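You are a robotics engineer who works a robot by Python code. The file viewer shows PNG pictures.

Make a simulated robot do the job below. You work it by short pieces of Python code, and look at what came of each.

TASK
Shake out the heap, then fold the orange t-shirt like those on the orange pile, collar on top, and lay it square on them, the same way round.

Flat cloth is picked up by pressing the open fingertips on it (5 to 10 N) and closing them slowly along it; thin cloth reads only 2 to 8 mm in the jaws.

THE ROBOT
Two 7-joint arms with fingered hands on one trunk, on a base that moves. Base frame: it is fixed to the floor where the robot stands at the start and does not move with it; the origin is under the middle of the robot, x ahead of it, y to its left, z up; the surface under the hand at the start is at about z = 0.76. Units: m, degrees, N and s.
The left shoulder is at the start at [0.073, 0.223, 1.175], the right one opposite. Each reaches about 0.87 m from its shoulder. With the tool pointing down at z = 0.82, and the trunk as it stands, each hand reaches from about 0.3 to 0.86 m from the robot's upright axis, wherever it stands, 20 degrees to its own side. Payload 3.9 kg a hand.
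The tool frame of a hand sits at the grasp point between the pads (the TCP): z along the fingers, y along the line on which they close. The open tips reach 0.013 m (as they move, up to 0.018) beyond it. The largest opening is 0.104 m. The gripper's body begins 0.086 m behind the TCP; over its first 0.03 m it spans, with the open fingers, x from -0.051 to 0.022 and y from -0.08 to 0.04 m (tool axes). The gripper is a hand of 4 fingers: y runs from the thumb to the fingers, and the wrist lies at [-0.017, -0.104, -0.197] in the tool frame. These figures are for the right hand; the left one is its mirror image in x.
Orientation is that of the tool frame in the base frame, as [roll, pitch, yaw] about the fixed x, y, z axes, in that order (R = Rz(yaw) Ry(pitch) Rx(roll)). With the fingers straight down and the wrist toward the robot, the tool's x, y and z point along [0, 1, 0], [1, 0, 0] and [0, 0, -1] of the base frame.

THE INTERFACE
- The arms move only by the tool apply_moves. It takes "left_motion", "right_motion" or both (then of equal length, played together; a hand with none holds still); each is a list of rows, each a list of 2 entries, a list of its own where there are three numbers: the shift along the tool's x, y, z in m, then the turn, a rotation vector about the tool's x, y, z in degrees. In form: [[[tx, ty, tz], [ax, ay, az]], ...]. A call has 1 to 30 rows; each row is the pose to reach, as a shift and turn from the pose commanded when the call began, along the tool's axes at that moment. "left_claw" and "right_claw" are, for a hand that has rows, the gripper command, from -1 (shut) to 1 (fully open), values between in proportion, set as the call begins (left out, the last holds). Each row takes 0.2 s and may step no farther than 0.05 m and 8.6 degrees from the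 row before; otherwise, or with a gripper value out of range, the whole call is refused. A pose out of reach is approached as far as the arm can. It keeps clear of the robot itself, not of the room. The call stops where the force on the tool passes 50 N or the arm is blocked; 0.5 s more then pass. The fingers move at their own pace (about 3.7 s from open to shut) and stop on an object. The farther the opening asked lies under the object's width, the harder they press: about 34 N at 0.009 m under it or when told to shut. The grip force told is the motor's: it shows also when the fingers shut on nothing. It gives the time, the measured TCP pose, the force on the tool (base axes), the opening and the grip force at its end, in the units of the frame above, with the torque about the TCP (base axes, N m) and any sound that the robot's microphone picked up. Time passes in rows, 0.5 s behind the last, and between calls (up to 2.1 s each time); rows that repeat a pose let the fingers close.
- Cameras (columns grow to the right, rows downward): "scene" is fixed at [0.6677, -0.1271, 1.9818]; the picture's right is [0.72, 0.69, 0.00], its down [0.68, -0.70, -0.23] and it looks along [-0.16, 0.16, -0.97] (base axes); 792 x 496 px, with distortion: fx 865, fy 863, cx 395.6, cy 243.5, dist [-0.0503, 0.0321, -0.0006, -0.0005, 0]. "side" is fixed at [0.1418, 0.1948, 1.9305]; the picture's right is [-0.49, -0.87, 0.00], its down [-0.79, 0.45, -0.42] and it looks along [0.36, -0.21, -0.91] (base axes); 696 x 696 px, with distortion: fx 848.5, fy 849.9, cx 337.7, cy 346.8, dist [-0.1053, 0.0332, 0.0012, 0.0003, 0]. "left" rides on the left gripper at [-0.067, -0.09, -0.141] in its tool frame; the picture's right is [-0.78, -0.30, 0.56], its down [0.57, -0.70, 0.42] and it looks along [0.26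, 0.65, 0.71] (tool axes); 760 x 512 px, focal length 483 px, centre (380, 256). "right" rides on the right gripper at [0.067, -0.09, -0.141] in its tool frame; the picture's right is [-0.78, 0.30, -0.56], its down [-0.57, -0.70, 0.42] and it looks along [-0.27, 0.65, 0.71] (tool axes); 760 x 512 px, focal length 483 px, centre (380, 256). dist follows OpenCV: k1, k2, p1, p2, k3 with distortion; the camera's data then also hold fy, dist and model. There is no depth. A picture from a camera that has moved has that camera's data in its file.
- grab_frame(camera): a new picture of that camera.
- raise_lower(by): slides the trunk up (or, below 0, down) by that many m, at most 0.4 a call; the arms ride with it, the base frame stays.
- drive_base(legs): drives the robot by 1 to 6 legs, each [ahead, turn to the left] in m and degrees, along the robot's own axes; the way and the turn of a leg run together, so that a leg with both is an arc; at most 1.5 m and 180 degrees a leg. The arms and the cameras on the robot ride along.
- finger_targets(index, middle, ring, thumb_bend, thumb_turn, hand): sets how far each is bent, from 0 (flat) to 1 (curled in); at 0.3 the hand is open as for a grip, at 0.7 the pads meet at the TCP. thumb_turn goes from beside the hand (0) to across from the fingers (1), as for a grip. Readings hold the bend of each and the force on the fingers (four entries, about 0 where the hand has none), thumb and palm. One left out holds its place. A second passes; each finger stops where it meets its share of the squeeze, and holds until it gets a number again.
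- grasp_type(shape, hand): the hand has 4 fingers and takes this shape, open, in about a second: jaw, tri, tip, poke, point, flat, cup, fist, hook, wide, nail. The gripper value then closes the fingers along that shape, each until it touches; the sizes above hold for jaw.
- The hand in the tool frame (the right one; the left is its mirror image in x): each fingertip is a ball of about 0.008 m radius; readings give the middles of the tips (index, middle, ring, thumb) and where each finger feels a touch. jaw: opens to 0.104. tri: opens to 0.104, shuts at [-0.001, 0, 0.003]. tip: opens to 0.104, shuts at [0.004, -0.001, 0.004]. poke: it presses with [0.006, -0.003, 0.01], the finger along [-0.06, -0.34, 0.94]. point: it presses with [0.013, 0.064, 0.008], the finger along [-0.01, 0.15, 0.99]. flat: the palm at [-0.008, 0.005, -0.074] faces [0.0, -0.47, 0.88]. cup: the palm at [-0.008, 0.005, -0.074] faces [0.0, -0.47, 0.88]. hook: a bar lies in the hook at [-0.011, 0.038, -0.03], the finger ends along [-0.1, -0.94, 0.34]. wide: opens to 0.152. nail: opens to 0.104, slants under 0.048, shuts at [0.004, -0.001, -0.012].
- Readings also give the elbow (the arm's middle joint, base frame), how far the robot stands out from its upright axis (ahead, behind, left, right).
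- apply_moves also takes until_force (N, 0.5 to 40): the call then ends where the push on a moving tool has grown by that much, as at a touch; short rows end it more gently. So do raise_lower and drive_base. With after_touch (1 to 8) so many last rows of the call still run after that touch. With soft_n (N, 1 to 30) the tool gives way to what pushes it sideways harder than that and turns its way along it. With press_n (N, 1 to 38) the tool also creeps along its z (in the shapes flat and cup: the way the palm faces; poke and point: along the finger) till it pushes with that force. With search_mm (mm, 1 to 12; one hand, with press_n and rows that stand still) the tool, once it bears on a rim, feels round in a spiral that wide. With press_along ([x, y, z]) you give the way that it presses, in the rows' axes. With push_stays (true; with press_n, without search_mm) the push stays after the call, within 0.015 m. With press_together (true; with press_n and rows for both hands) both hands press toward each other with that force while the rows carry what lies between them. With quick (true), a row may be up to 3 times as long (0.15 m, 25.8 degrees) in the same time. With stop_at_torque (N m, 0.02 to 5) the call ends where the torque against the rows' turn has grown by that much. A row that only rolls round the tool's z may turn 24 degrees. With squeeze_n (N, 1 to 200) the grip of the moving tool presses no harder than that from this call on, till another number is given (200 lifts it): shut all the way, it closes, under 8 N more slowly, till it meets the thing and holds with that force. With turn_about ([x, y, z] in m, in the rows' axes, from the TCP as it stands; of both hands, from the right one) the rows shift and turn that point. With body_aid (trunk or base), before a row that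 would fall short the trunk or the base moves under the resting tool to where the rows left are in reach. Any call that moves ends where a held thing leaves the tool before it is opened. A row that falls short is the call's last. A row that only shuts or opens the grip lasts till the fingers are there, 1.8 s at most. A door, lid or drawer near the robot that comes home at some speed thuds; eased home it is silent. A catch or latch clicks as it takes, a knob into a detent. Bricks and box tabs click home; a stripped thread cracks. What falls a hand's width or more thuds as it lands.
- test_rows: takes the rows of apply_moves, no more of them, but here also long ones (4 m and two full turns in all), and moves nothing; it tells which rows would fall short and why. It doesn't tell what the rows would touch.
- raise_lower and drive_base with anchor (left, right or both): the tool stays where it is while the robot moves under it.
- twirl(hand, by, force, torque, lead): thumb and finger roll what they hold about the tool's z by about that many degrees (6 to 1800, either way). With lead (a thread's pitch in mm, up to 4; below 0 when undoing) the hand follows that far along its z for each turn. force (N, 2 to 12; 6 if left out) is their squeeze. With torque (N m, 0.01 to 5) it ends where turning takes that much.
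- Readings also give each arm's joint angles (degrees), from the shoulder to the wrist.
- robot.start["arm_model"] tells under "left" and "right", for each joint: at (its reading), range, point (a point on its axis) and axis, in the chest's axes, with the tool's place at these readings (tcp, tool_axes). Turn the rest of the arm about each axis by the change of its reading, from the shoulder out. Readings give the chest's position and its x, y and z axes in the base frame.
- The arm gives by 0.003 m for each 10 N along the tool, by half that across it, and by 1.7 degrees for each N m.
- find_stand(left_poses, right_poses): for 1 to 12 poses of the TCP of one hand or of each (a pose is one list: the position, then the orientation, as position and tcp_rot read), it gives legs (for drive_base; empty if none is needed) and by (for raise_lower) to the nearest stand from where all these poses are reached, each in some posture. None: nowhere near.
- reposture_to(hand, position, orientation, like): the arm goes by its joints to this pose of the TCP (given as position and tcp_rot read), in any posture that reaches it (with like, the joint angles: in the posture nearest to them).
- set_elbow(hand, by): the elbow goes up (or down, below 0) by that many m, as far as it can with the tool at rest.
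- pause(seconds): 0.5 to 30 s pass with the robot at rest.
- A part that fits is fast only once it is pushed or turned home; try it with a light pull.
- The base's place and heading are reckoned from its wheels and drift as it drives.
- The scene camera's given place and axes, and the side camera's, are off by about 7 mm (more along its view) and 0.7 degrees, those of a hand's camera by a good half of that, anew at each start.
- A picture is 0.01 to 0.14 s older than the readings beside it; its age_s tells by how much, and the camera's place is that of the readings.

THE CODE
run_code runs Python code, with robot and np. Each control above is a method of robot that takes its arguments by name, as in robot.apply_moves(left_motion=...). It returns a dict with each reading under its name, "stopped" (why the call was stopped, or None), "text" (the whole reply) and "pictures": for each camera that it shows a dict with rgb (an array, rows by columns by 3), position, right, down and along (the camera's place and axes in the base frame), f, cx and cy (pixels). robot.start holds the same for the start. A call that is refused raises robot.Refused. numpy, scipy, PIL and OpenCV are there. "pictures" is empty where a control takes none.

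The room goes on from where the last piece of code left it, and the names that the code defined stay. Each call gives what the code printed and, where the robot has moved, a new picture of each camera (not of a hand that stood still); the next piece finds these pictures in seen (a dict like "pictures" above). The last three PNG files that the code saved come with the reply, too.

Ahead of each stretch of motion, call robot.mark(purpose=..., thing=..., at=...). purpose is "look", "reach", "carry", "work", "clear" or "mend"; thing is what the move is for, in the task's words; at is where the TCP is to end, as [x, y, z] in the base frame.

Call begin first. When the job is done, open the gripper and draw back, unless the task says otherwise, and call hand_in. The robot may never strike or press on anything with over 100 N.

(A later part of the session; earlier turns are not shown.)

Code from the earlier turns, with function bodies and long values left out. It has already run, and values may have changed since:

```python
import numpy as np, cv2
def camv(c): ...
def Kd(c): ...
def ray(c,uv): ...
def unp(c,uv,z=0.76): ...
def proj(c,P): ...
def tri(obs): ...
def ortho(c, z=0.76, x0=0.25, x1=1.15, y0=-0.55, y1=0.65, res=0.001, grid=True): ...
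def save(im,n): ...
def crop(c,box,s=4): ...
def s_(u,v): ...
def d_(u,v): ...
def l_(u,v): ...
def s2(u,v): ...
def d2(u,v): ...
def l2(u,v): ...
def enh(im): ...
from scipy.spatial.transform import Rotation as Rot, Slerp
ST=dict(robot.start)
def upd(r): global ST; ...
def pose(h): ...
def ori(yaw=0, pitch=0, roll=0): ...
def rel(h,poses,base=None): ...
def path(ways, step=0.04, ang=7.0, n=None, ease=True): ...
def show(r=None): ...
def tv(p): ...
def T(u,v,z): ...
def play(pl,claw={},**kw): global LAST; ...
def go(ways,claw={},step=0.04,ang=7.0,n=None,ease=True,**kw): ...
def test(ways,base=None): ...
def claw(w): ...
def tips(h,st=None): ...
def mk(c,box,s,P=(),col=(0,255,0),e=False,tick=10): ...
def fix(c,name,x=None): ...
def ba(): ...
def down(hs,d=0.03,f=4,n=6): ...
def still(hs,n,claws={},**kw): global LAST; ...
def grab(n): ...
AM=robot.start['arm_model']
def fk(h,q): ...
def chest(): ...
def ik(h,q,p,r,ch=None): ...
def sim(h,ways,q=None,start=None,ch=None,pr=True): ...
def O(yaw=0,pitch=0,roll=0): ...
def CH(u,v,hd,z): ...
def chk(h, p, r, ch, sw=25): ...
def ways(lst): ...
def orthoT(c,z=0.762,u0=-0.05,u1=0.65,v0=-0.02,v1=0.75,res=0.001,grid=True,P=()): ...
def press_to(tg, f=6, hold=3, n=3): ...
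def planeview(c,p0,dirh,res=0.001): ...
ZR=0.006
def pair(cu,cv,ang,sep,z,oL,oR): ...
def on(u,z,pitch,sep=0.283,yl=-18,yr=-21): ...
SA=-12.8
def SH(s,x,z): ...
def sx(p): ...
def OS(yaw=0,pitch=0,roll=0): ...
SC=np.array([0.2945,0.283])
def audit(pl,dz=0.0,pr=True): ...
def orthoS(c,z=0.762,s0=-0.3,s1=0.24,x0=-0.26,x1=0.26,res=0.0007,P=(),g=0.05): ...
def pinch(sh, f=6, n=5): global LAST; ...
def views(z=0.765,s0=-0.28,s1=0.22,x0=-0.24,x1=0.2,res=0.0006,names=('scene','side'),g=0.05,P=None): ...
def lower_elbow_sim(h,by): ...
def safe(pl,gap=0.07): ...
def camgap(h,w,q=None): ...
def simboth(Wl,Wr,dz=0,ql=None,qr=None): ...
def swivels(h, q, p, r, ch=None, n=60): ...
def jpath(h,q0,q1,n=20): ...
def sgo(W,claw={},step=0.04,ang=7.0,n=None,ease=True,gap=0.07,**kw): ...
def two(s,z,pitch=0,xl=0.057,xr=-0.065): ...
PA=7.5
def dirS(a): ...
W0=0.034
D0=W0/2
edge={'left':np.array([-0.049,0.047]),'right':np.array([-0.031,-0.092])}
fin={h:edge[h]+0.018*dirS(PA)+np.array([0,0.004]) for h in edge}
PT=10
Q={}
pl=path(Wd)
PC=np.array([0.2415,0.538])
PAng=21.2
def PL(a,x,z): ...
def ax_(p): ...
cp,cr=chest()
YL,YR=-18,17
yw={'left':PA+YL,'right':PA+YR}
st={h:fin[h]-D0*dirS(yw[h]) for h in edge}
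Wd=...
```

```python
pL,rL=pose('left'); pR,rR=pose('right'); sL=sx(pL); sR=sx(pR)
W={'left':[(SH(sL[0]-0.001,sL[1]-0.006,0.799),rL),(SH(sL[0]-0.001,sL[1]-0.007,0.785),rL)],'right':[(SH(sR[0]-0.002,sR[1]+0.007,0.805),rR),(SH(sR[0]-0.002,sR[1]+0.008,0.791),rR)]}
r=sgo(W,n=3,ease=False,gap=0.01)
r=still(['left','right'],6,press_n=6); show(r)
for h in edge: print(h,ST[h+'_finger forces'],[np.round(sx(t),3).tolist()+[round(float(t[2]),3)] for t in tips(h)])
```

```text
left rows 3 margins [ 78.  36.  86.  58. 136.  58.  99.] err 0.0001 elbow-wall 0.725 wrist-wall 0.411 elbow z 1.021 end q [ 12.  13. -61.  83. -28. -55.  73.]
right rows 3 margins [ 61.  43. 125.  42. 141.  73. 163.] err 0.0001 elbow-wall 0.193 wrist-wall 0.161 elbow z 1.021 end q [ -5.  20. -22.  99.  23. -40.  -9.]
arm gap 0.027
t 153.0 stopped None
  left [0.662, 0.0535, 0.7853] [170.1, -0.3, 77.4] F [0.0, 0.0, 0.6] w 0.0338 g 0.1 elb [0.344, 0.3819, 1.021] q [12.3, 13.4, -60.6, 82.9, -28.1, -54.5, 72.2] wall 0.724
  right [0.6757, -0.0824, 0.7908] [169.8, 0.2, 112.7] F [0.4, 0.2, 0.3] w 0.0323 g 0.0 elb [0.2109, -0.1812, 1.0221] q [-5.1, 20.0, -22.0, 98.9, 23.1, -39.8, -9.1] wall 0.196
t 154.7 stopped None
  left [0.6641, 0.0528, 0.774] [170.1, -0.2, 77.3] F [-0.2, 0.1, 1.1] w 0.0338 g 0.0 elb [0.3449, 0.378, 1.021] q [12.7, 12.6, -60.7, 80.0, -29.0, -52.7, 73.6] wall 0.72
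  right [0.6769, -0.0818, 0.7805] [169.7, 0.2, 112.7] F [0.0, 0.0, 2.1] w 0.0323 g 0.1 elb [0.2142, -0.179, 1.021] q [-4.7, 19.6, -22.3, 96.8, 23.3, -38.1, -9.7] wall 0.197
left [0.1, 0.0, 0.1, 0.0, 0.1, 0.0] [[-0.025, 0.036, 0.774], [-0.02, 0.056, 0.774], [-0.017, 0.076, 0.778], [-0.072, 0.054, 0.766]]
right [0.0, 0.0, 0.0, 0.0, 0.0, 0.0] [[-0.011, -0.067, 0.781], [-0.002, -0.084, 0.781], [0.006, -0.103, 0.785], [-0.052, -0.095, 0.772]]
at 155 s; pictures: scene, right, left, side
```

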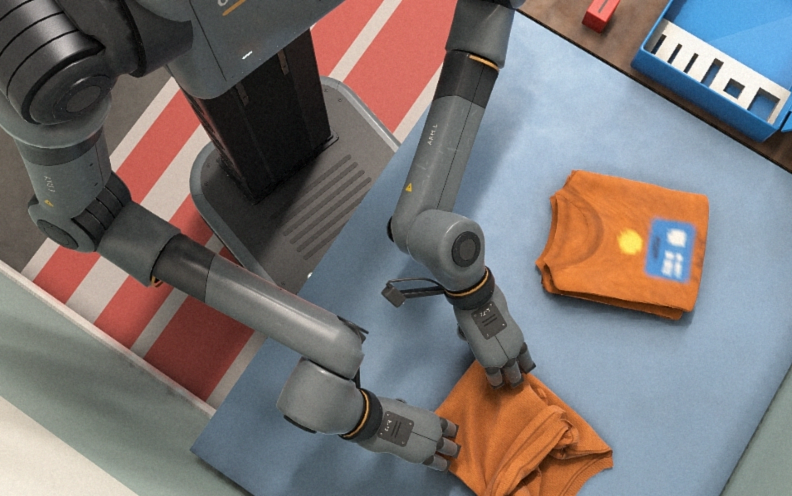

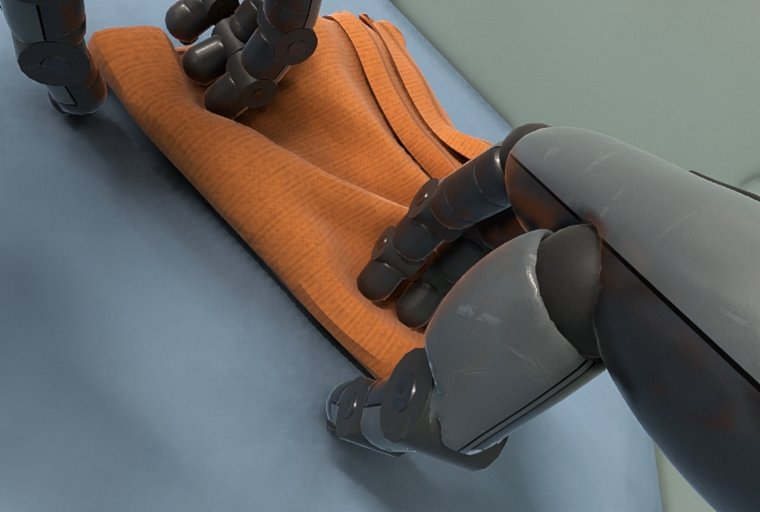

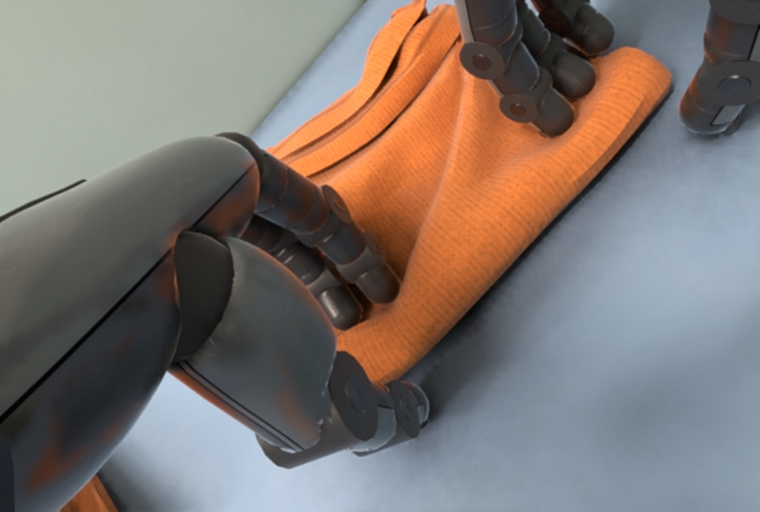

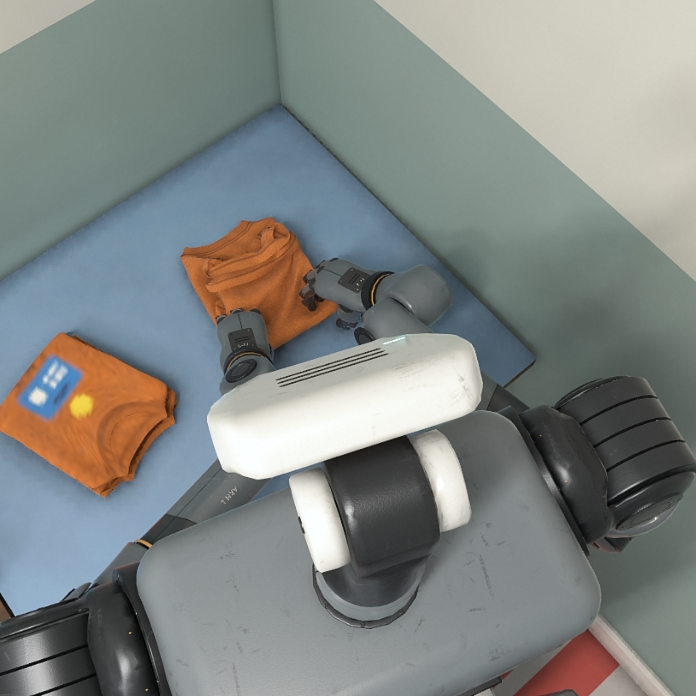

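```python
r=still(['left','right'],3,press_n=6); show(r)
for h in edge: print(h,ST[h+'_finger forces'])
r=pinch({'left':0.014,'right':0.013})
for h in edge: print(h,ST[h+'_finger forces'],[np.round(sx(t),3).tolist()+[round(float(t[2]),3)] for t in tips(h)])
save(np.hstack([grab('left')['rgb'],grab('right')['rgb']]),'g.png')
robot.mark(purpose='carry',thing='folded orange t-shirt',at=list(PL(0.2,0.065,0.81)))
pL,rL=pose('left'); pR,rR=pose('right'); dv=SH(0.008,0.001,0.06)-SH(0,0,0)
r=sgo({'left':[(pL+dv,rL)],'right':[(pR+dv,rR)]},step=0.025,gap=0.01)
```

```text
t 155.8 stopped None
  left [0.6641, 0.0523, 0.7728] [170.1, -0.2, 77.2] F [-1.3, 0.6, 7.0] w 0.0338 g 0.0 elb [0.3459, 0.377, 1.0211] q [12.8, 12.4, -60.7, 79.4, -29.0, -52.4, 73.8] wall 0.719
  right [0.6774, -0.0815, 0.7801] [169.7, 0.2, 112.7] F [-0.9, -0.4, 5.6] w 0.0327 g 0.1 elb [0.215, -0.179, 1.0211] q [-4.4, 19.5, -22.4, 96.3, 23.3, -38.0, -9.8] wall 0.197
left [0.1, 0.0, 0.1, 0.0, 5.0, 0.0]
right [0.0, 0.1, 0.0, 0.0, 3.1, 0.1]
t 157.8 stopped None
  left [0.6792, 0.0489, 0.7736] [169.8, -0.2, 77.3] F [1.2, -1.1, 6.0] w 0.0015 g 34.0 elb [0.3549, 0.3699, 1.023] q [14.6, 11.3, -59.9, 76.9, -28.3, -51.3, 73.6] wall 0.711
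  right [0.6902, -0.0752, 0.7814] [169.5, 0.2, 112.6] F [0.2, 1.4, 6.3] w 0.0 g 33.5 elb [0.2271, -0.175, 1.02] q [-2.3, 18.4, -22.6, 94.4, 22.9, -38.1, -9.3] wall 0.199
left [0.0, 0.1, 0.0, 0.0, 0.0, 0.0] [[-0.028, 0.039, 0.769], [-0.023, 0.056, 0.771], [-0.026, 0.075, 0.773], [-0.048, 0.049, 0.768]]
right [0.0, 0.0, 0.0, 0.0, 0.0, 0.0] [[-0.016, -0.069, 0.779], [-0.005, -0.084, 0.778], [-0.003, -0.104, 0.781], [-0.027, -0.083, 0.775]]
left rows 3 margins [ 81.  35.  88.  56. 138.  56. 101.] err 0.0 elbow-wall 0.715 wrist-wall 0.404 elbow z 1.024 end q [ 15.  13. -58.  88. -22. -59.  66.]
right rows 3 margins [ 64.  42. 125.  41. 142.  68. 164.] err 0.0 elbow-wall 0.191 wrist-wall 0.166 elbow z 1.021 end q [ -2.  20. -21. 103.  22. -47.  -6.]
arm gap 0.016
t 159.2 stopped None
  left [0.687, 0.0502, 0.8299] [170.1, -0.3, 77.5] F [-0.3, -0.5, -0.1] w 0.0 g 33.8 elb [0.3579, 0.3781, 1.025] q [14.9, 12.8, -57.2, 87.8, -22.7, -59.1, 65.3] wall 0.718
  right [0.6983, -0.075, 0.8384] [169.8, 0.2, 112.6] F [0.1, 0.9, 0.3] w 0.0 g 33.9 elb [0.2301, -0.184, 1.0222] q [-1.6, 20.1, -21.2, 103.2, 22.2, -47.0, -5.8] wall 0.19
at 159 s; pictures: scene, right, left, side, g.png
```

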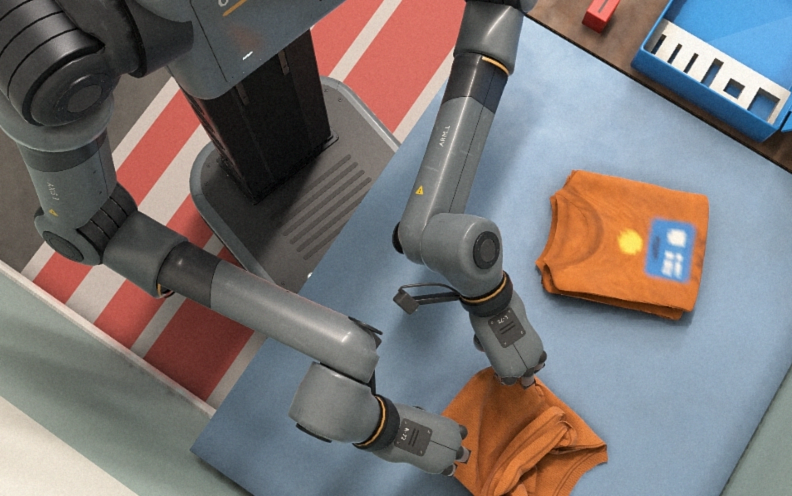

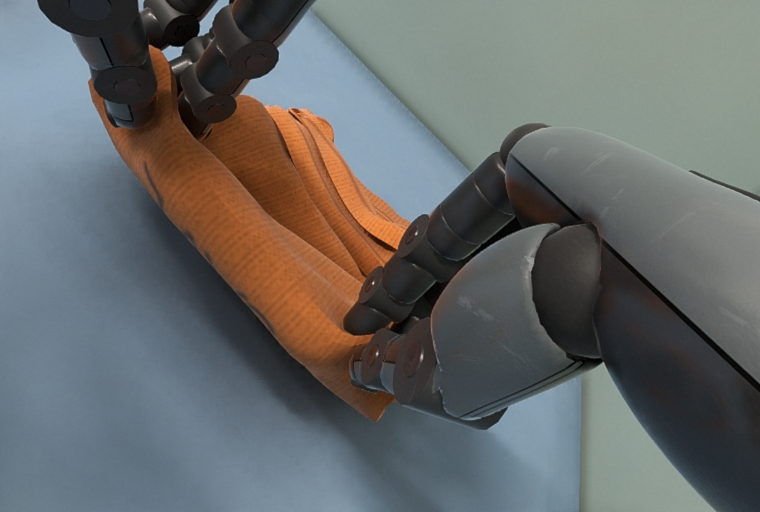

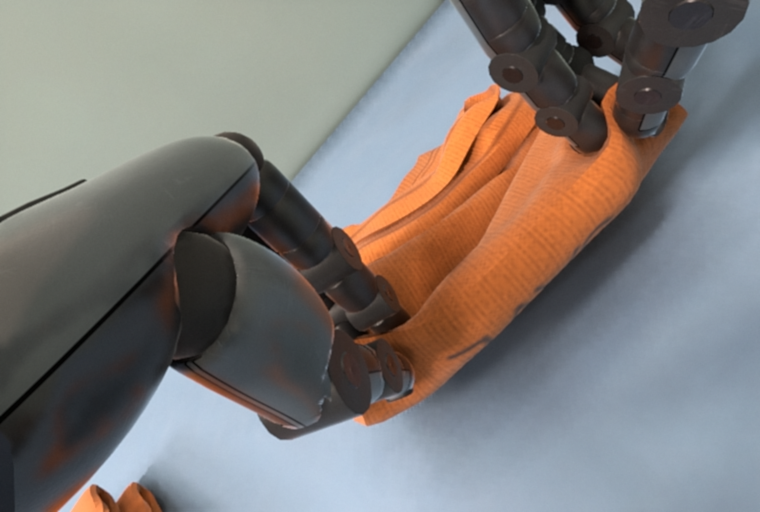

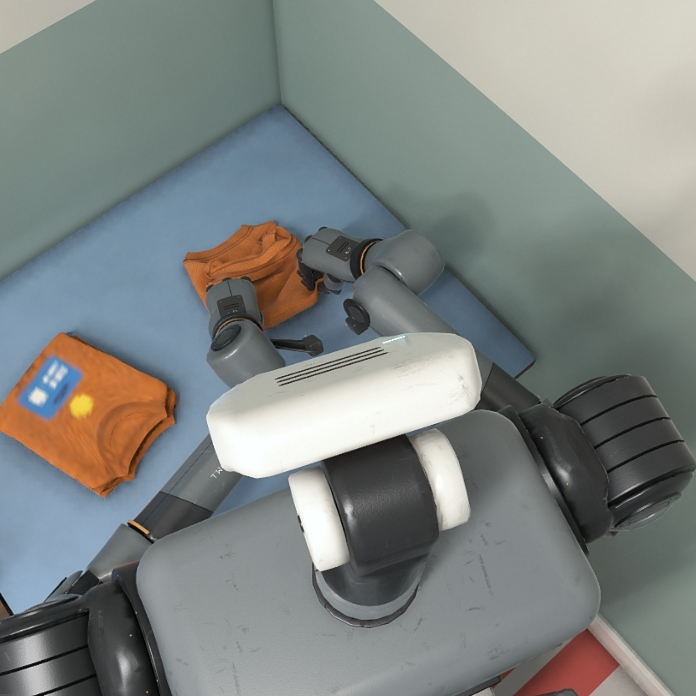

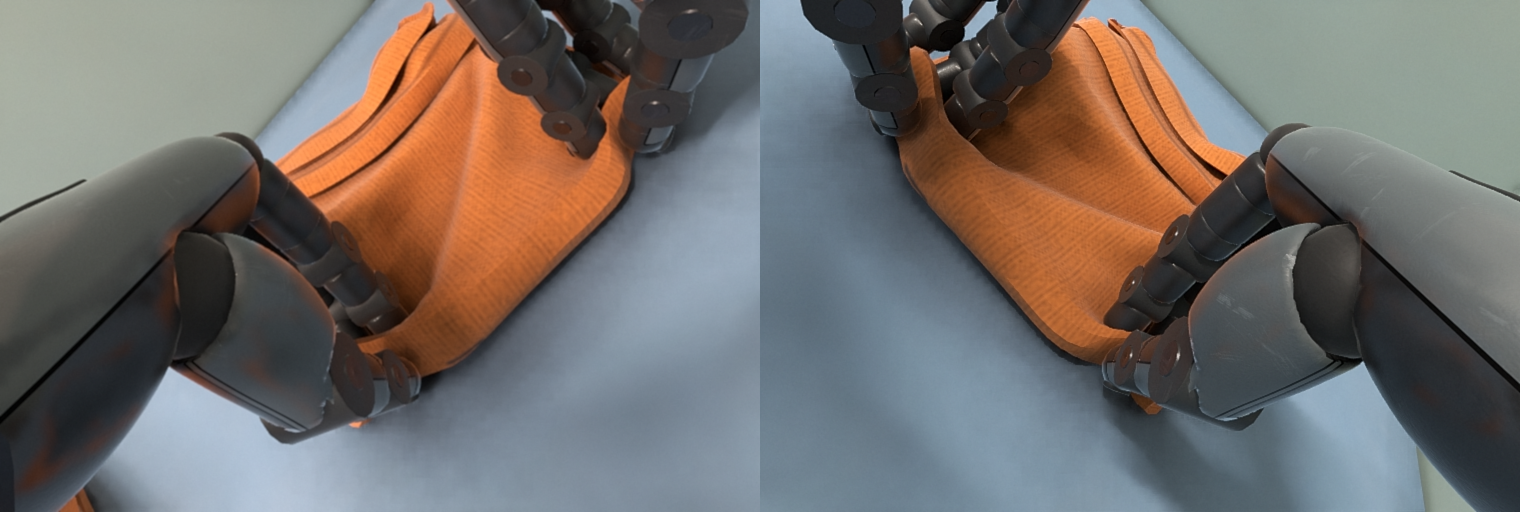

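```python
pL,rL=pose('left'); pR,rR=pose('right'); sL=sx(pL); sR=sx(pR)
print(sL,sR,np.linalg.norm(sL-sR))
n_=(sL-sR)/np.linalg.norm(sL-sR); print(np.degrees(np.arctan2(-n_[0],n_[1])))
W={'left':[(SH(sL[0]+0.022,sL[1]+0.013,0.92),OS(yw['left'],7)),(SH(sL[0]+0.03,sL[1]+0.043,1.05),OS(yw['left'],3))],
   'right':[(SH(sR[0]+0.022,sR[1]+0.008,0.92+ZR),OS(yw['right'],7)),(SH(sR[0]+0.03,sR[1]+0.037,1.05+ZR),OS(yw['right'],3))]}
r=sgo(W,step=0.024,gap=0.005)
```

```text
[-0.02459557  0.04757244] [-0.00871536 -0.0771294 ] 0.12570890978765195
7.257290849153506
left rows 11 margins [ 81.  36.  91.  31. 143.  21. 108.] err 0.0 elbow-wall 0.696 wrist-wall 0.403 elbow z 1.026 end q [ 29.  14. -40. 113.   3. -94.  44.]
right rows 11 margins [ 65.  43. 126.  27. 138.  27. 163.] err 0.0 elbow-wall 0.162 wrist-wall 0.165 elbow z 1.023 end q [ 22.  21. -18. 117.  26. -88.   9.]
arm gap 0.013
t 164.7 stopped None
  left [0.719, 0.0915, 1.0501] [177.1, 0.0, 77.1] F [0.7, -3.1, -0.3] w 0.0 g 34.2 elb [0.434, 0.3719, 1.061] q [29.1, 14.0, -40.0, 113.0, 3.4, -93.9, 44.1] wall 0.698
  right [0.7308, -0.0396, 1.0566] [176.9, -0.2, 112.4] F [0.0, 2.7, 0.5] w 0.0 g 34.4 elb [0.3531, -0.192, 1.057] q [21.9, 21.3, -18.0, 117.3, 27.0, -87.3, 9.3] wall 0.159
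at 165 s; pictures: scene, right, left, side
```

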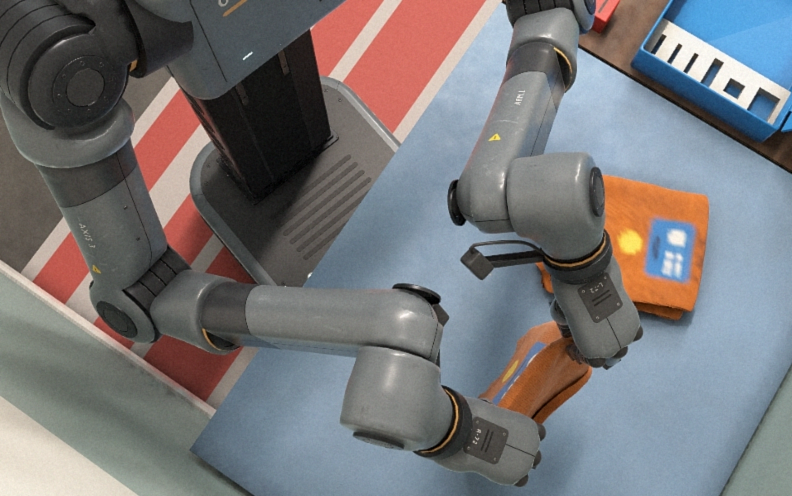

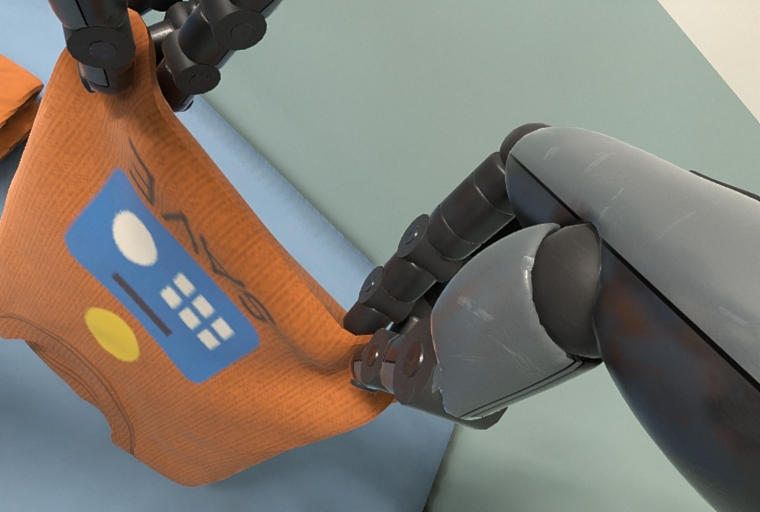

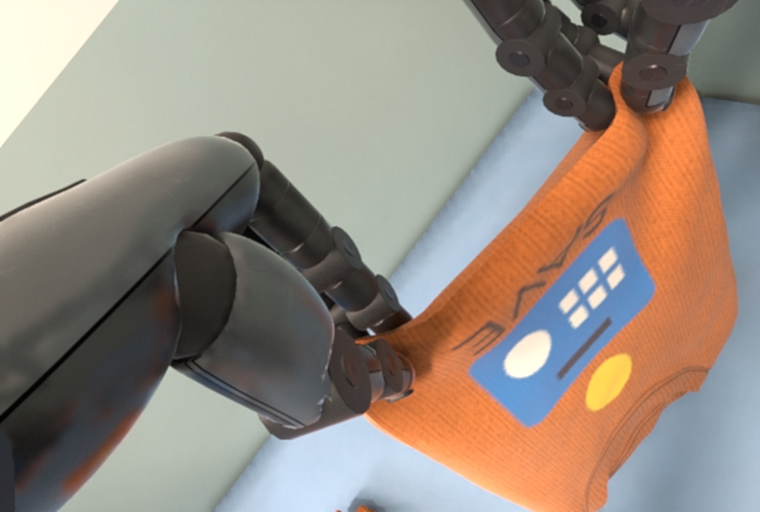

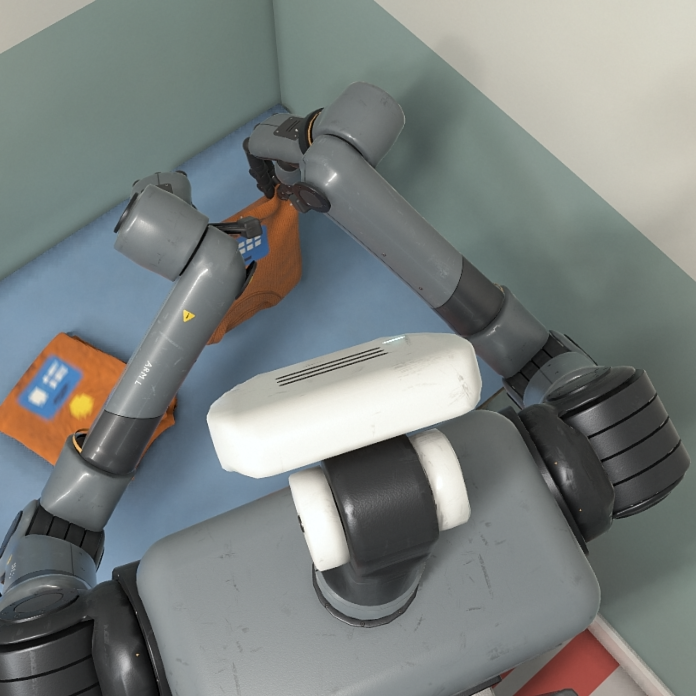

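```python
print(ST['time_s'],pose('left')[0],pose('right')[0])
C={n:grab(n) for n in ['scene','side','left','right']}
import cv2
save(np.hstack([C['left']['rgb'],C['right']['rgb']]),'h.png')
a=cv2.resize(C['scene']['rgb'][280:496,440:660],None,fx=3.5,fy=3.5,interpolation=cv2.INTER_CUBIC)
b=cv2.resize(C['side']['rgb'][160:376,150:370],None,fx=3.5,fy=3.5,interpolation=cv2.INTER_CUBIC)
save(np.hstack([a,b]),'h2.png')
```

```text
164.7 [0.719  0.0915 1.0501] [ 0.7308 -0.0396  1.0566]
at 166 s; pictures: h.png, h2.png
```

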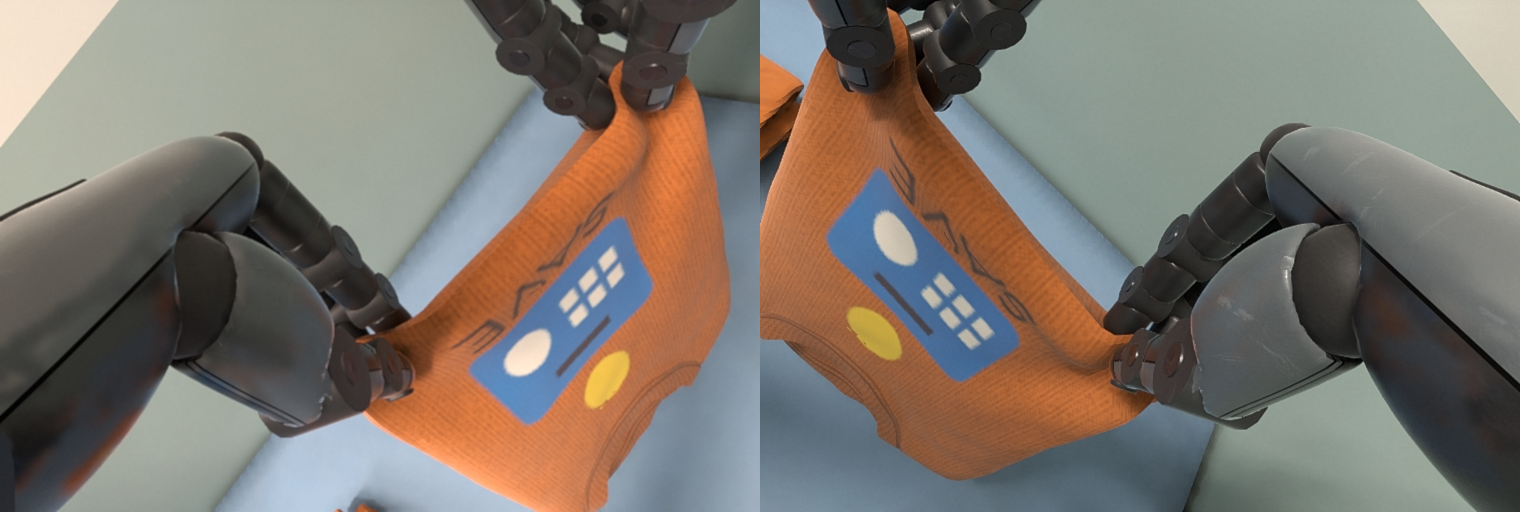

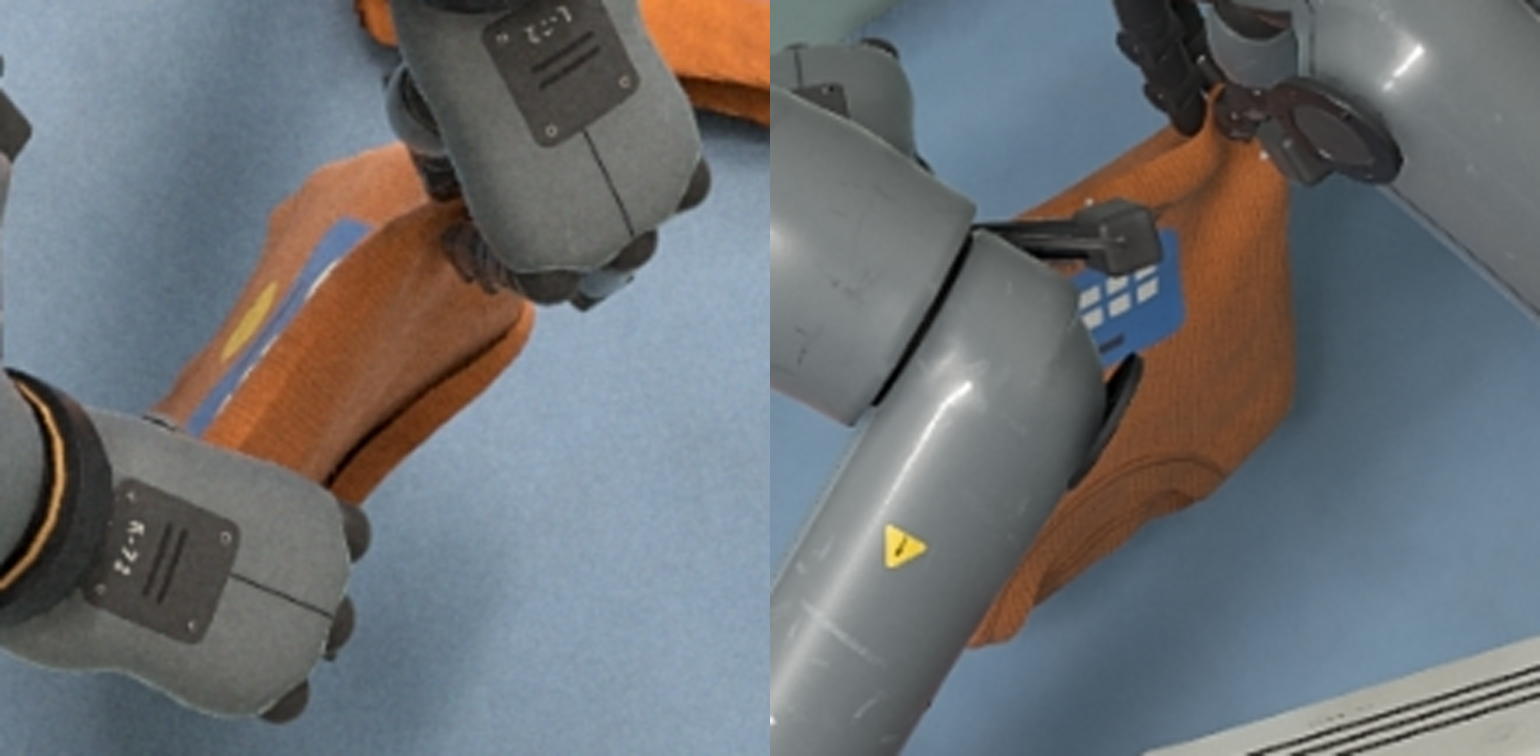

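```python
pL,rL=pose('left'); pR,rR=pose('right')
mid=(pL+pR)/2; mid[2]=pL[2]; ny=(pL-pR); ny[2]=0; ny/=np.linalg.norm(ny); nx=np.cross(ny,[0,0,1.])
def loc(X): d=X-mid; return np.array([d@nx,d@ny,d[2]]).round(3)
F={'tipR':[('left',(693,385)),('right',(137,455)),('side',(274.9,302))],
   'tipL':[('left',(605,508)),('right',(23,340)),('side',(225.1,333.4))],
   'sun':[('left',(606,380)),('right',(114,333)),('scene',(511.4,372))],
   'b_topR':[('left',(617,216)),('right',(260,345))],'b_botR':[('left',(655,287)),('right',(203,383))],
   'b_botL':[('left',(530,426)),('right',(64,243))],'b_topL':[('left',(467,367)),('right',(122,168))],
   'shR':[('left',(730,305)),('right',(198,480)),('side',(299.5,276))]}
for k,o in F.items():
    X,res=tri([(C[n],uv) for n,uv in o]); print(k,loc(X),round(X[2],3),res)
    if len(o)>2: X,res=tri([(C[n],uv) for n,uv in o[:2]]); print('   hands only',loc(X))
def orthoP(c,z,a0=-0.06,a1=0.28,x0=-0.15,x1=0.15,res=0.0005,P=[],g=0.025):
    global SC,SA
    keep=(SC.copy(),SA); SC=PC.copy(); SA=PAng
    try: return orthoS(c,z,a0,a1,x0,x1,res,P,g)
    finally: SC,SA=keep
PILE0={n:fix(robot.start['pictures'][n],n) for n in ('scene','side')}
save(np.hstack([orthoP(PILE0['scene'],0.787),orthoP(PILE0['side'],0.787)]),'p.png')
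```

```text
tipR [-0.018 -0.037 -0.241] 0.809 [array([  1.7, -13.9]), array([-8.9, -2.4]), array([-1. ,  2.3])]
   hands only [ 0.005 -0.043 -0.336]
tipL [-0.036  0.059 -0.199] 0.851 [array([  2.2, -20.1]), array([-21.6,   2.6]), array([-3.5,  0.1])]
   hands only [-0.018  0.075 -0.271]
sun [-0.02   0.011 -0.121] 0.929 [array([ 0.4, -5.8]), array([-2.6,  7.6]), array([ 3.2, -2.4])]
   hands only [-0.019  0.014 -0.121]
b_topR [-0.008 -0.038 -0.044] 1.006 [array([-1.5, -1.2]), array([-1.5,  1.3])]
b_botR [-0.016 -0.034 -0.094] 0.956 [array([-5.4, -4.5]), array([-5.8,  4.3])]
b_botL [-0.018  0.055 -0.094] 0.956 [array([-3. , -3.1]), array([-4.1,  2.3])]
b_topL [-0.005  0.051 -0.038] 1.013 [array([-3.3, -3.5]), array([-4.4,  2.6])]
shR [-0.012 -0.082 -0.212] 0.838 [array([-2. , -5.4]), array([-2.8,  8.1]), array([-3.1,  0.9])]
   hands only [-0.012 -0.079 -0.207]
at 166 s; pictures: p.png
```

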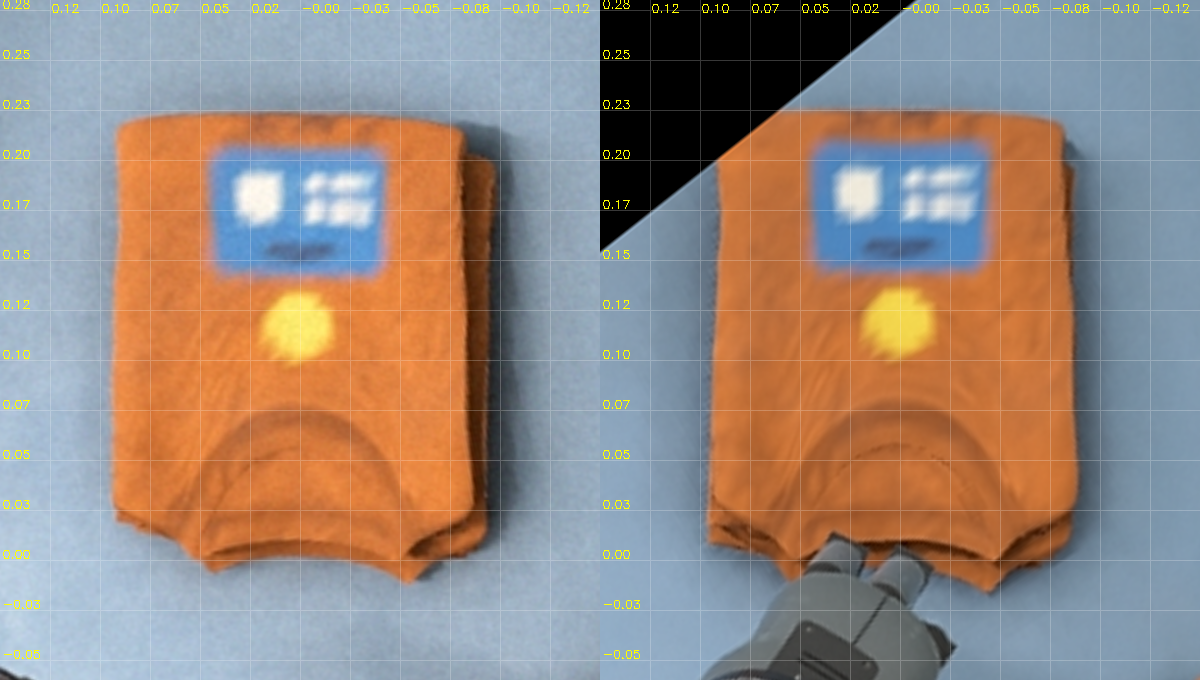

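```python
cp,cr=chest(); hd=np.radians(ST['robot x, y, heading'][2]); bx,by=ST['robot x, y, heading'][:2]
print('pair yaw rel table',np.degrees(np.arctan2(nx[1],nx[0]))-10.7, 'sep',np.linalg.norm((pL-pR)[:2]))
def after(leg):
    d,t=leg; t=np.radians(t); c=2*d/t*np.sin(t/2); dv=c*np.array([np.cos(hd+t/2),np.sin(hd+t/2),0])
    Rz=Rot.from_euler('z',t); c0=np.array([bx,by,0])
    f=lambda p:c0+dv+Rz.apply(p-c0)
    return f,Rz
SEP=0.129
def lay(a,h,x=-0.003,pt=0,sep=SEP):
    return (PL(a,x+sep/2,0.787+h),O(PAng+YL,pt)),(PL(a,x-sep/2,0.787+h+ZR),O(PAng+YR,pt))
LW=[lay(-0.025,0.222),lay(0.012,0.215),lay(0.12,0.12),lay(0.228,0.026),lay(0.245,0.04)]
for leg in [(-0.07,27),(-0.10,27),(-0.13,27)]:
    f,Rz=after(leg); ch=(f(cp),Rz*cr); print(leg,'mid',ax_(f(mid)).round(3),'base',tv(f(cp)).round(3))
    for i,h in enumerate(('left','right')):
        p,r=pose(h); sim(h,[w[i] for w in LW],None,(f(p),Rz*r),ch)
```

```text
pair yaw rel table -5.556801915235763 sep 0.1316299737901668
(-0.07, 27) mid [0.05  0.012] base [-0.279  0.517]
left [0.557 0.281 1.009] q [ 22.  13. -50. 118.  -3. -96.  50.] err 0.0 elb [0.196 0.438 1.038] wall elb 0.807 wrist 0.597
left [0.588 0.301 1.002] q [ 24.  13. -46. 112.  -0. -92.  48.] err 0.0 elb [0.209 0.443 1.046] wall elb 0.807 wrist 0.611
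left [0.68  0.358 0.907] q [ 31.  12. -44.  84.   5. -69.  46.] err 0.0 elb [0.243 0.448 1.065] wall elb 0.808 wrist 0.65
left [0.771 0.415 0.813] q [ 57.  -4. -48.  16.  23. -32.  39.] err 0.0 elb [0.348 0.37  1.151] wall elb 0.711 wrist 0.689
left [0.786 0.424 0.827] q [  71.    0. -121.   21.   89.  -23.   51.] err 0.002 elb [0.364 0.386 1.181] wall elb 0.708 wrist 0.695
right [0.625 0.172 1.015] q [  8.  24. -18. 129.  25. -88.   9.] err 0.0 elb [ 0.354 -0.13   1.036] wall elb 0.219 wrist 0.388
right [0.656 0.192 1.008] q [ 13.  23. -19. 121.  25. -85.   8.] err 0.0 elb [ 0.377 -0.113  1.041] wall elb 0.221 wrist 0.402
right [0.748 0.249 0.913] q [ 26.  18. -23.  87.  25. -66.   2.] err 0.0 elb [ 0.422 -0.057  1.059] wall elb 0.236 wrist 0.441
right [0.84  0.306 0.819] q [ 65.   8. -76.  15.  94. -28. -16.] err 0.009 elb [0.491 0.085 1.178] wall elb 0.285 wrist 0.478
right [0.854 0.315 0.833] q [ 66.   8. -75.  15.  94. -30. -16.] err 0.021 elb [0.493 0.087 1.185] wall elb 0.406 wrist 0.482
(-0.1, 27) mid [0.023 0.024] base [-0.308  0.518]
left [0.557 0.281 1.009] q [ 25.  11. -47. 112.  -1. -94.  49.] err 0.0 elb [0.186 0.431 1.046] wall elb 0.802 wrist 0.597
left [0.588 0.301 1.002] q [ 28.  11. -45. 106.   2. -90.  47.] err 0.0 elb [0.2   0.436 1.055] wall elb 0.803 wrist 0.611
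left [0.68  0.358 0.907] q [ 36.  10. -43.  75.   7. -66.  45.] err 0.0 elb [0.238 0.436 1.079] wall elb 0.797 wrist 0.65
left [0.771 0.415 0.813] q [  71.    1. -124.   24.   88.  -22.   55.] err 0.027 elb [0.334 0.388 1.18 ] wall elb 0.705 wrist 0.697
left [0.786 0.424 0.827] q [  73.    4. -121.   27.   86.  -23.   55.] err 0.032 elb [0.339 0.398 1.193] wall elb 0.734 wrist 0.702
right [0.625 0.172 1.015] q [ 12.  24. -17. 123.  27. -87.   7.] err 0.0 elb [ 0.344 -0.125  1.042] wall elb 0.226 wrist 0.388
right [0.656 0.192 1.008] q [ 17.  23. -18. 115.  27. -84.   6.] err 0.0 elb [ 0.367 -0.108  1.049] wall elb 0.227 wrist 0.402
right [0.748 0.249 0.913] q [ 31.  17. -22.  80.  28. -64.  -0.] err 0.0 elb [ 0.411 -0.047  1.073] wall elb 0.243 wrist 0.441
right [0.84  0.306 0.819] q [ 64.   9. -75.  18.  93. -29. -16.] err 0.042 elb [0.465 0.072 1.177] wall elb 0.298 wrist 0.472
right [0.854 0.315 0.833] q [ 65.  10. -74.  18.  93. -31. -16.] err 0.054 elb [0.468 0.074 1.183] wall elb 0.398 wrist 0.476
(-0.13, 27) mid [-0.004  0.036] base [-0.338  0.52 ]
left [0.557 0.281 1.009] q [ 29.  10. -46. 106.   1. -92.  48.] err 0.0 elb [0.177 0.424 1.056] wall elb 0.797 wrist 0.597
left [0.588 0.301 1.002] q [ 32.  10. -43. 100.   4. -87.  46.] err 0.0 elb [0.191 0.428 1.066] wall elb 0.797 wrist 0.611
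left [0.68  0.358 0.907] q [ 42.   7. -43.  66.   9. -63.  44.] err 0.0 elb [0.234 0.421 1.097] wall elb 0.784 wrist 0.65
left [0.771 0.415 0.813] q [  70.    0. -119.   20.   90.  -24.   48.] err 0.052 elb [0.304 0.376 1.178] wall elb 0.709 wrist 0.701
left [0.786 0.424 0.827] q [  71.    1. -116.   20.   90.  -26.   45.] err 0.06 elb [0.307 0.379 1.185] wall elb 0.726 wrist 0.706
right [0.625 0.172 1.015] q [ 16.  24. -16. 117.  29. -85.   5.] err 0.0 elb [ 0.334 -0.12   1.049] wall elb 0.233 wrist 0.388
right [0.656 0.192 1.008] q [ 21.  23. -17. 109.  29. -82.   4.] err 0.0 elb [ 0.356 -0.102  1.058] wall elb 0.234 wrist 0.402
right [0.748 0.249 0.913] q [ 36.  17. -22.  71.  31. -61.  -3.] err 0.0 elb [ 0.401 -0.035  1.09 ] wall elb 0.251 wrist 0.441
right [0.84  0.306 0.819] q [ 65.   8. -71.  14.  94. -31. -21.] err 0.068 elb [0.435 0.076 1.183] wall elb 0.313 wrist 0.467
right [0.854 0.315 0.833] q [ 66.   8. -71.  14.  94. -32. -20.] err 0.079 elb [0.437 0.078 1.189] wall elb 0.407 wrist 0.471
at 166 s; pictures: none, as the robot has not moved
```

```python
for leg in [(-0.035,27),(-0.045,25)]:
    f,Rz=after(leg); ch=(f(cp),Rz*cr); print(leg,'mid',ax_(f(mid)).round(3),'base',tv(f(cp)).round(3))
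    o=f(np.zeros(3)); finv=lambda p:Rz.inv().apply(p-o)
    pre=[(finv(p),Rz.inv()*r) for p,r in lay(-0.025,0.25)]
    pl=path({'left':[pre[0]],'right':[pre[1]]},0.025); audit(pl)
    for i,h in enumerate(('left','right')):
        q=sim(h,[pre[i]]); sim(h,[w[i] for w in LW],q,lay(-0.025,0.25)[i],ch)
```

```text
(-0.035, 27) mid [ 0.082 -0.002] base [-0.244  0.516]
left rows 5 margins [ 86.  36.  96.  18. 159.  12. 122.] err 0.0 elbow-wall 0.7 wrist-wall 0.431 elbow z 1.036 end q [  20.   13.  -51.  126.   -5. -103.   50.]
right rows 5 margins [ 72.  45. 128.   7. 137.  21. 160.] err 0.0 elbow-wall 0.158 wrist-wall 0.2 elbow z 1.034 end q [  6.  24. -19. 137.  24. -94.  12.]
arm gap 0.006 ok True
left [0.613 0.08  1.037] q [  20.   13.  -51.  126.   -5. -103.   50.] err 0.0 elb [0.388 0.375 1.036] wall elb 0.699 wrist 0.435
left [0.557 0.281 1.009] q [ 18.  15. -52. 124.  -6. -99.  51.] err 0.0 elb [0.207 0.447 1.032] wall elb 0.808 wrist 0.597
left [0.588 0.301 1.002] q [ 20.  15. -49. 119.  -2. -95.  49.] err 0.0 elb [0.22  0.453 1.038] wall elb 0.815 wrist 0.611
left [0.68  0.358 0.907] q [ 26.  15. -45.  92.   3. -72.  47.] err 0.0 elb [0.249 0.461 1.053] wall elb 0.819 wrist 0.65
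left [0.771 0.415 0.813] q [ 43.   6. -46.  47.  11. -45.  44.] err 0.0 elb [0.329 0.429 1.097] wall elb 0.773 wrist 0.689
left [0.786 0.424 0.827] q [ 46.   6. -46.  44.  14. -44.  42.] err 0.0 elb [0.343 0.427 1.11 ] wall elb 0.769 wrist 0.695
right [ 0.624 -0.049  1.043] q [  6.  24. -19. 137.  24. -94.  12.] err 0.0 elb [ 0.269 -0.206  1.034] wall elb 0.158 wrist 0.212
right [0.625 0.172 1.015] q [  3.  24. -21. 135.  22. -89.  10.] err 0.0 elb [ 0.364 -0.136  1.031] wall elb 0.211 wrist 0.388
right [0.656 0.192 1.008] q [  8.  23. -21. 127.  23. -87.  10.] err 0.0 elb [ 0.389 -0.119  1.034] wall elb 0.213 wrist 0.402
right [0.748 0.249 0.913] q [ 20.  18. -25.  95.  23. -68.   5.] err 0.0 elb [ 0.434 -0.068  1.046] wall elb 0.227 wrist 0.441
right [0.84  0.306 0.819] q [ 44.   8. -28.  43.  32. -42.  -5.] err 0.0 elb [0.498 0.036 1.108] wall elb 0.272 wrist 0.48
right [0.854 0.315 0.833] q [ 49.   7. -28.  37.  35. -41.  -7.] err 0.0 elb [0.509 0.053 1.129] wall elb 0.357 wrist 0.486
(-0.045, 25) mid [ 0.067 -0.016] base [-0.254  0.517]
left rows 5 margins [ 86.  37.  98.  18. 160.  12. 122.] err 0.0 elbow-wall 0.7 wrist-wall 0.432 elbow z 1.036 end q [  20.   14.  -49.  126.   -4. -103.   50.]
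right rows 5 margins [ 75.  45. 127.  10. 137.  22. 161.] err 0.0 elbow-wall 0.158 wrist-wall 0.201 elbow z 1.036 end q [  9.  23. -20. 134.  25. -93.  11.]
arm gap 0.006 ok True
left [0.624 0.092 1.037] q [  20.   14.  -49.  126.   -4. -103.   50.] err 0.0 elb [0.389 0.379 1.036] wall elb 0.699 wrist 0.441
left [0.557 0.281 1.009] q [ 18.  16. -50. 124.  -6. -98.  51.] err 0.0 elb [0.206 0.447 1.032] wall elb 0.808 wrist 0.597
left [0.588 0.301 1.002] q [ 20.  16. -47. 119.  -2. -95.  49.] err 0.0 elb [0.219 0.453 1.038] wall elb 0.815 wrist 0.611
left [0.68  0.358 0.907] q [ 26.  16. -43.  92.   3. -72.  47.] err 0.0 elb [0.249 0.461 1.054] wall elb 0.819 wrist 0.65
left [0.771 0.415 0.813] q [ 43.   7. -45.  46.  11. -44.  44.] err 0.0 elb [0.33  0.427 1.099] wall elb 0.771 wrist 0.689
left [0.786 0.424 0.827] q [ 46.   7. -44.  43.  14. -44.  41.] err 0.0 elb [0.343 0.425 1.112] wall elb 0.767 wrist 0.695
right [ 0.639 -0.037  1.043] q [  9.  23. -20. 134.  25. -93.  11.] err 0.0 elb [ 0.287 -0.202  1.036] wall elb 0.158 wrist 0.218
right [0.625 0.172 1.015] q [  6.  24. -22. 132.  23. -88.  10.] err 0.0 elb [ 0.36  -0.134  1.033] wall elb 0.214 wrist 0.388
right [0.656 0.192 1.008] q [ 12.  22. -22. 124.  23. -86.   9.] err 0.0 elb [ 0.385 -0.117  1.037] wall elb 0.216 wrist 0.402
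right [0.748 0.249 0.913] q [ 24.  17. -26.  91.  24. -67.   4.] err 0.0 elb [ 0.429 -0.064  1.052] wall elb 0.23 wrist 0.441
right [0.84  0.306 0.819] q [ 52.   4. -30.  30.  39. -38. -11.] err 0.0 elb [0.495 0.058 1.138] wall elb 0.276 wrist 0.48
right [0.854 0.315 0.833] q [ 66.   8. -78.  21.  89. -28.  -8.] err 0.001 elb [0.516 0.076 1.183] wall elb 0.381 wrist 0.486
at 166 s; pictures: none, as the robot has not moved
```

```python
YL,YR=-20.5,19.5
leg=(-0.035,27); f,Rz=after(leg); o=f(np.zeros(3)); finv=lambda p:Rz.inv().apply(p-o)
pre=[(finv(p),Rz.inv()*r) for p,r in lay(-0.022,0.25)]
robot.mark(purpose='carry',thing='folded orange t-shirt to the orange pile',at=list(lay(0.228,0.026)[0][0]))
r=sgo({'left':[pre[0]],'right':[pre[1]]},step=0.02,gap=0.008)
if not r['stopped']:
    r=upd(robot.drive_base(legs=[list(leg)])); show(r); print(r['robot x, y, heading'])
    print([ax_(pose(h)[0]).round(3) for h in ('left','right')])
```

```text
left rows 7 margins [ 86.  37.  97.  18. 161.  13. 124.] err 0.0001 elbow-wall 0.699 wrist-wall 0.431 elbow z 1.037 end q [  20.   14.  -50.  126.   -3. -102.   48.]
right rows 7 margins [ 73.  45. 129.   8. 137.  22. 162.] err 0.0001 elbow-wall 0.157 wrist-wall 0.199 elbow z 1.036 end q [  7.  24. -18. 136.  26. -93.   9.]
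arm gap 0.014
t 168.1 stopped None
  left [0.6163, 0.0804, 1.0365] [179.9, 0.0, 74.6] F [0.6, -2.3, 0.1] w 0.0 g 33.8 elb [0.3899, 0.3811, 1.037] q [20.4, 14.3, -50.1, 126.3, -2.6, -101.6, 48.1] wall 0.715
  right [0.6263, -0.049, 1.043] [-179.9, 0.1, 114.6] F [0.1, 2.4, -0.2] w 0.0 g 33.6 elb [0.272, -0.204, 1.0349] q [6.4, 23.7, -18.0, 136.2, 25.8, -93.6, 8.6] wall 0.162
t 170.2 stopped None
  left [0.5615, 0.2779, 1.0363] [180.0, 0.0, 100.8] F [1.6, -2.4, 0.2] w 0.0 g 33.9 elb [0.2251, 0.4481, 1.0368] q [20.5, 14.2, -50.1, 126.2, -2.6, -101.7, 48.1] wall 0.812
  right [0.6282, 0.1675, 1.0426] [-179.8, 0.0, 140.8] F [-1.2, 2.2, 0.3] w 0.0 g 33.4 elb [0.3791, -0.1289, 1.0351] q [6.6, 23.6, -18.0, 136.0, 25.8, -93.6, 8.7] wall 0.216
[0.1345, 0.1273, 21.0]
[array([-0.023,  0.056]), array([-0.025, -0.073])]
at 170 s; pictures: scene, right, left, side
```

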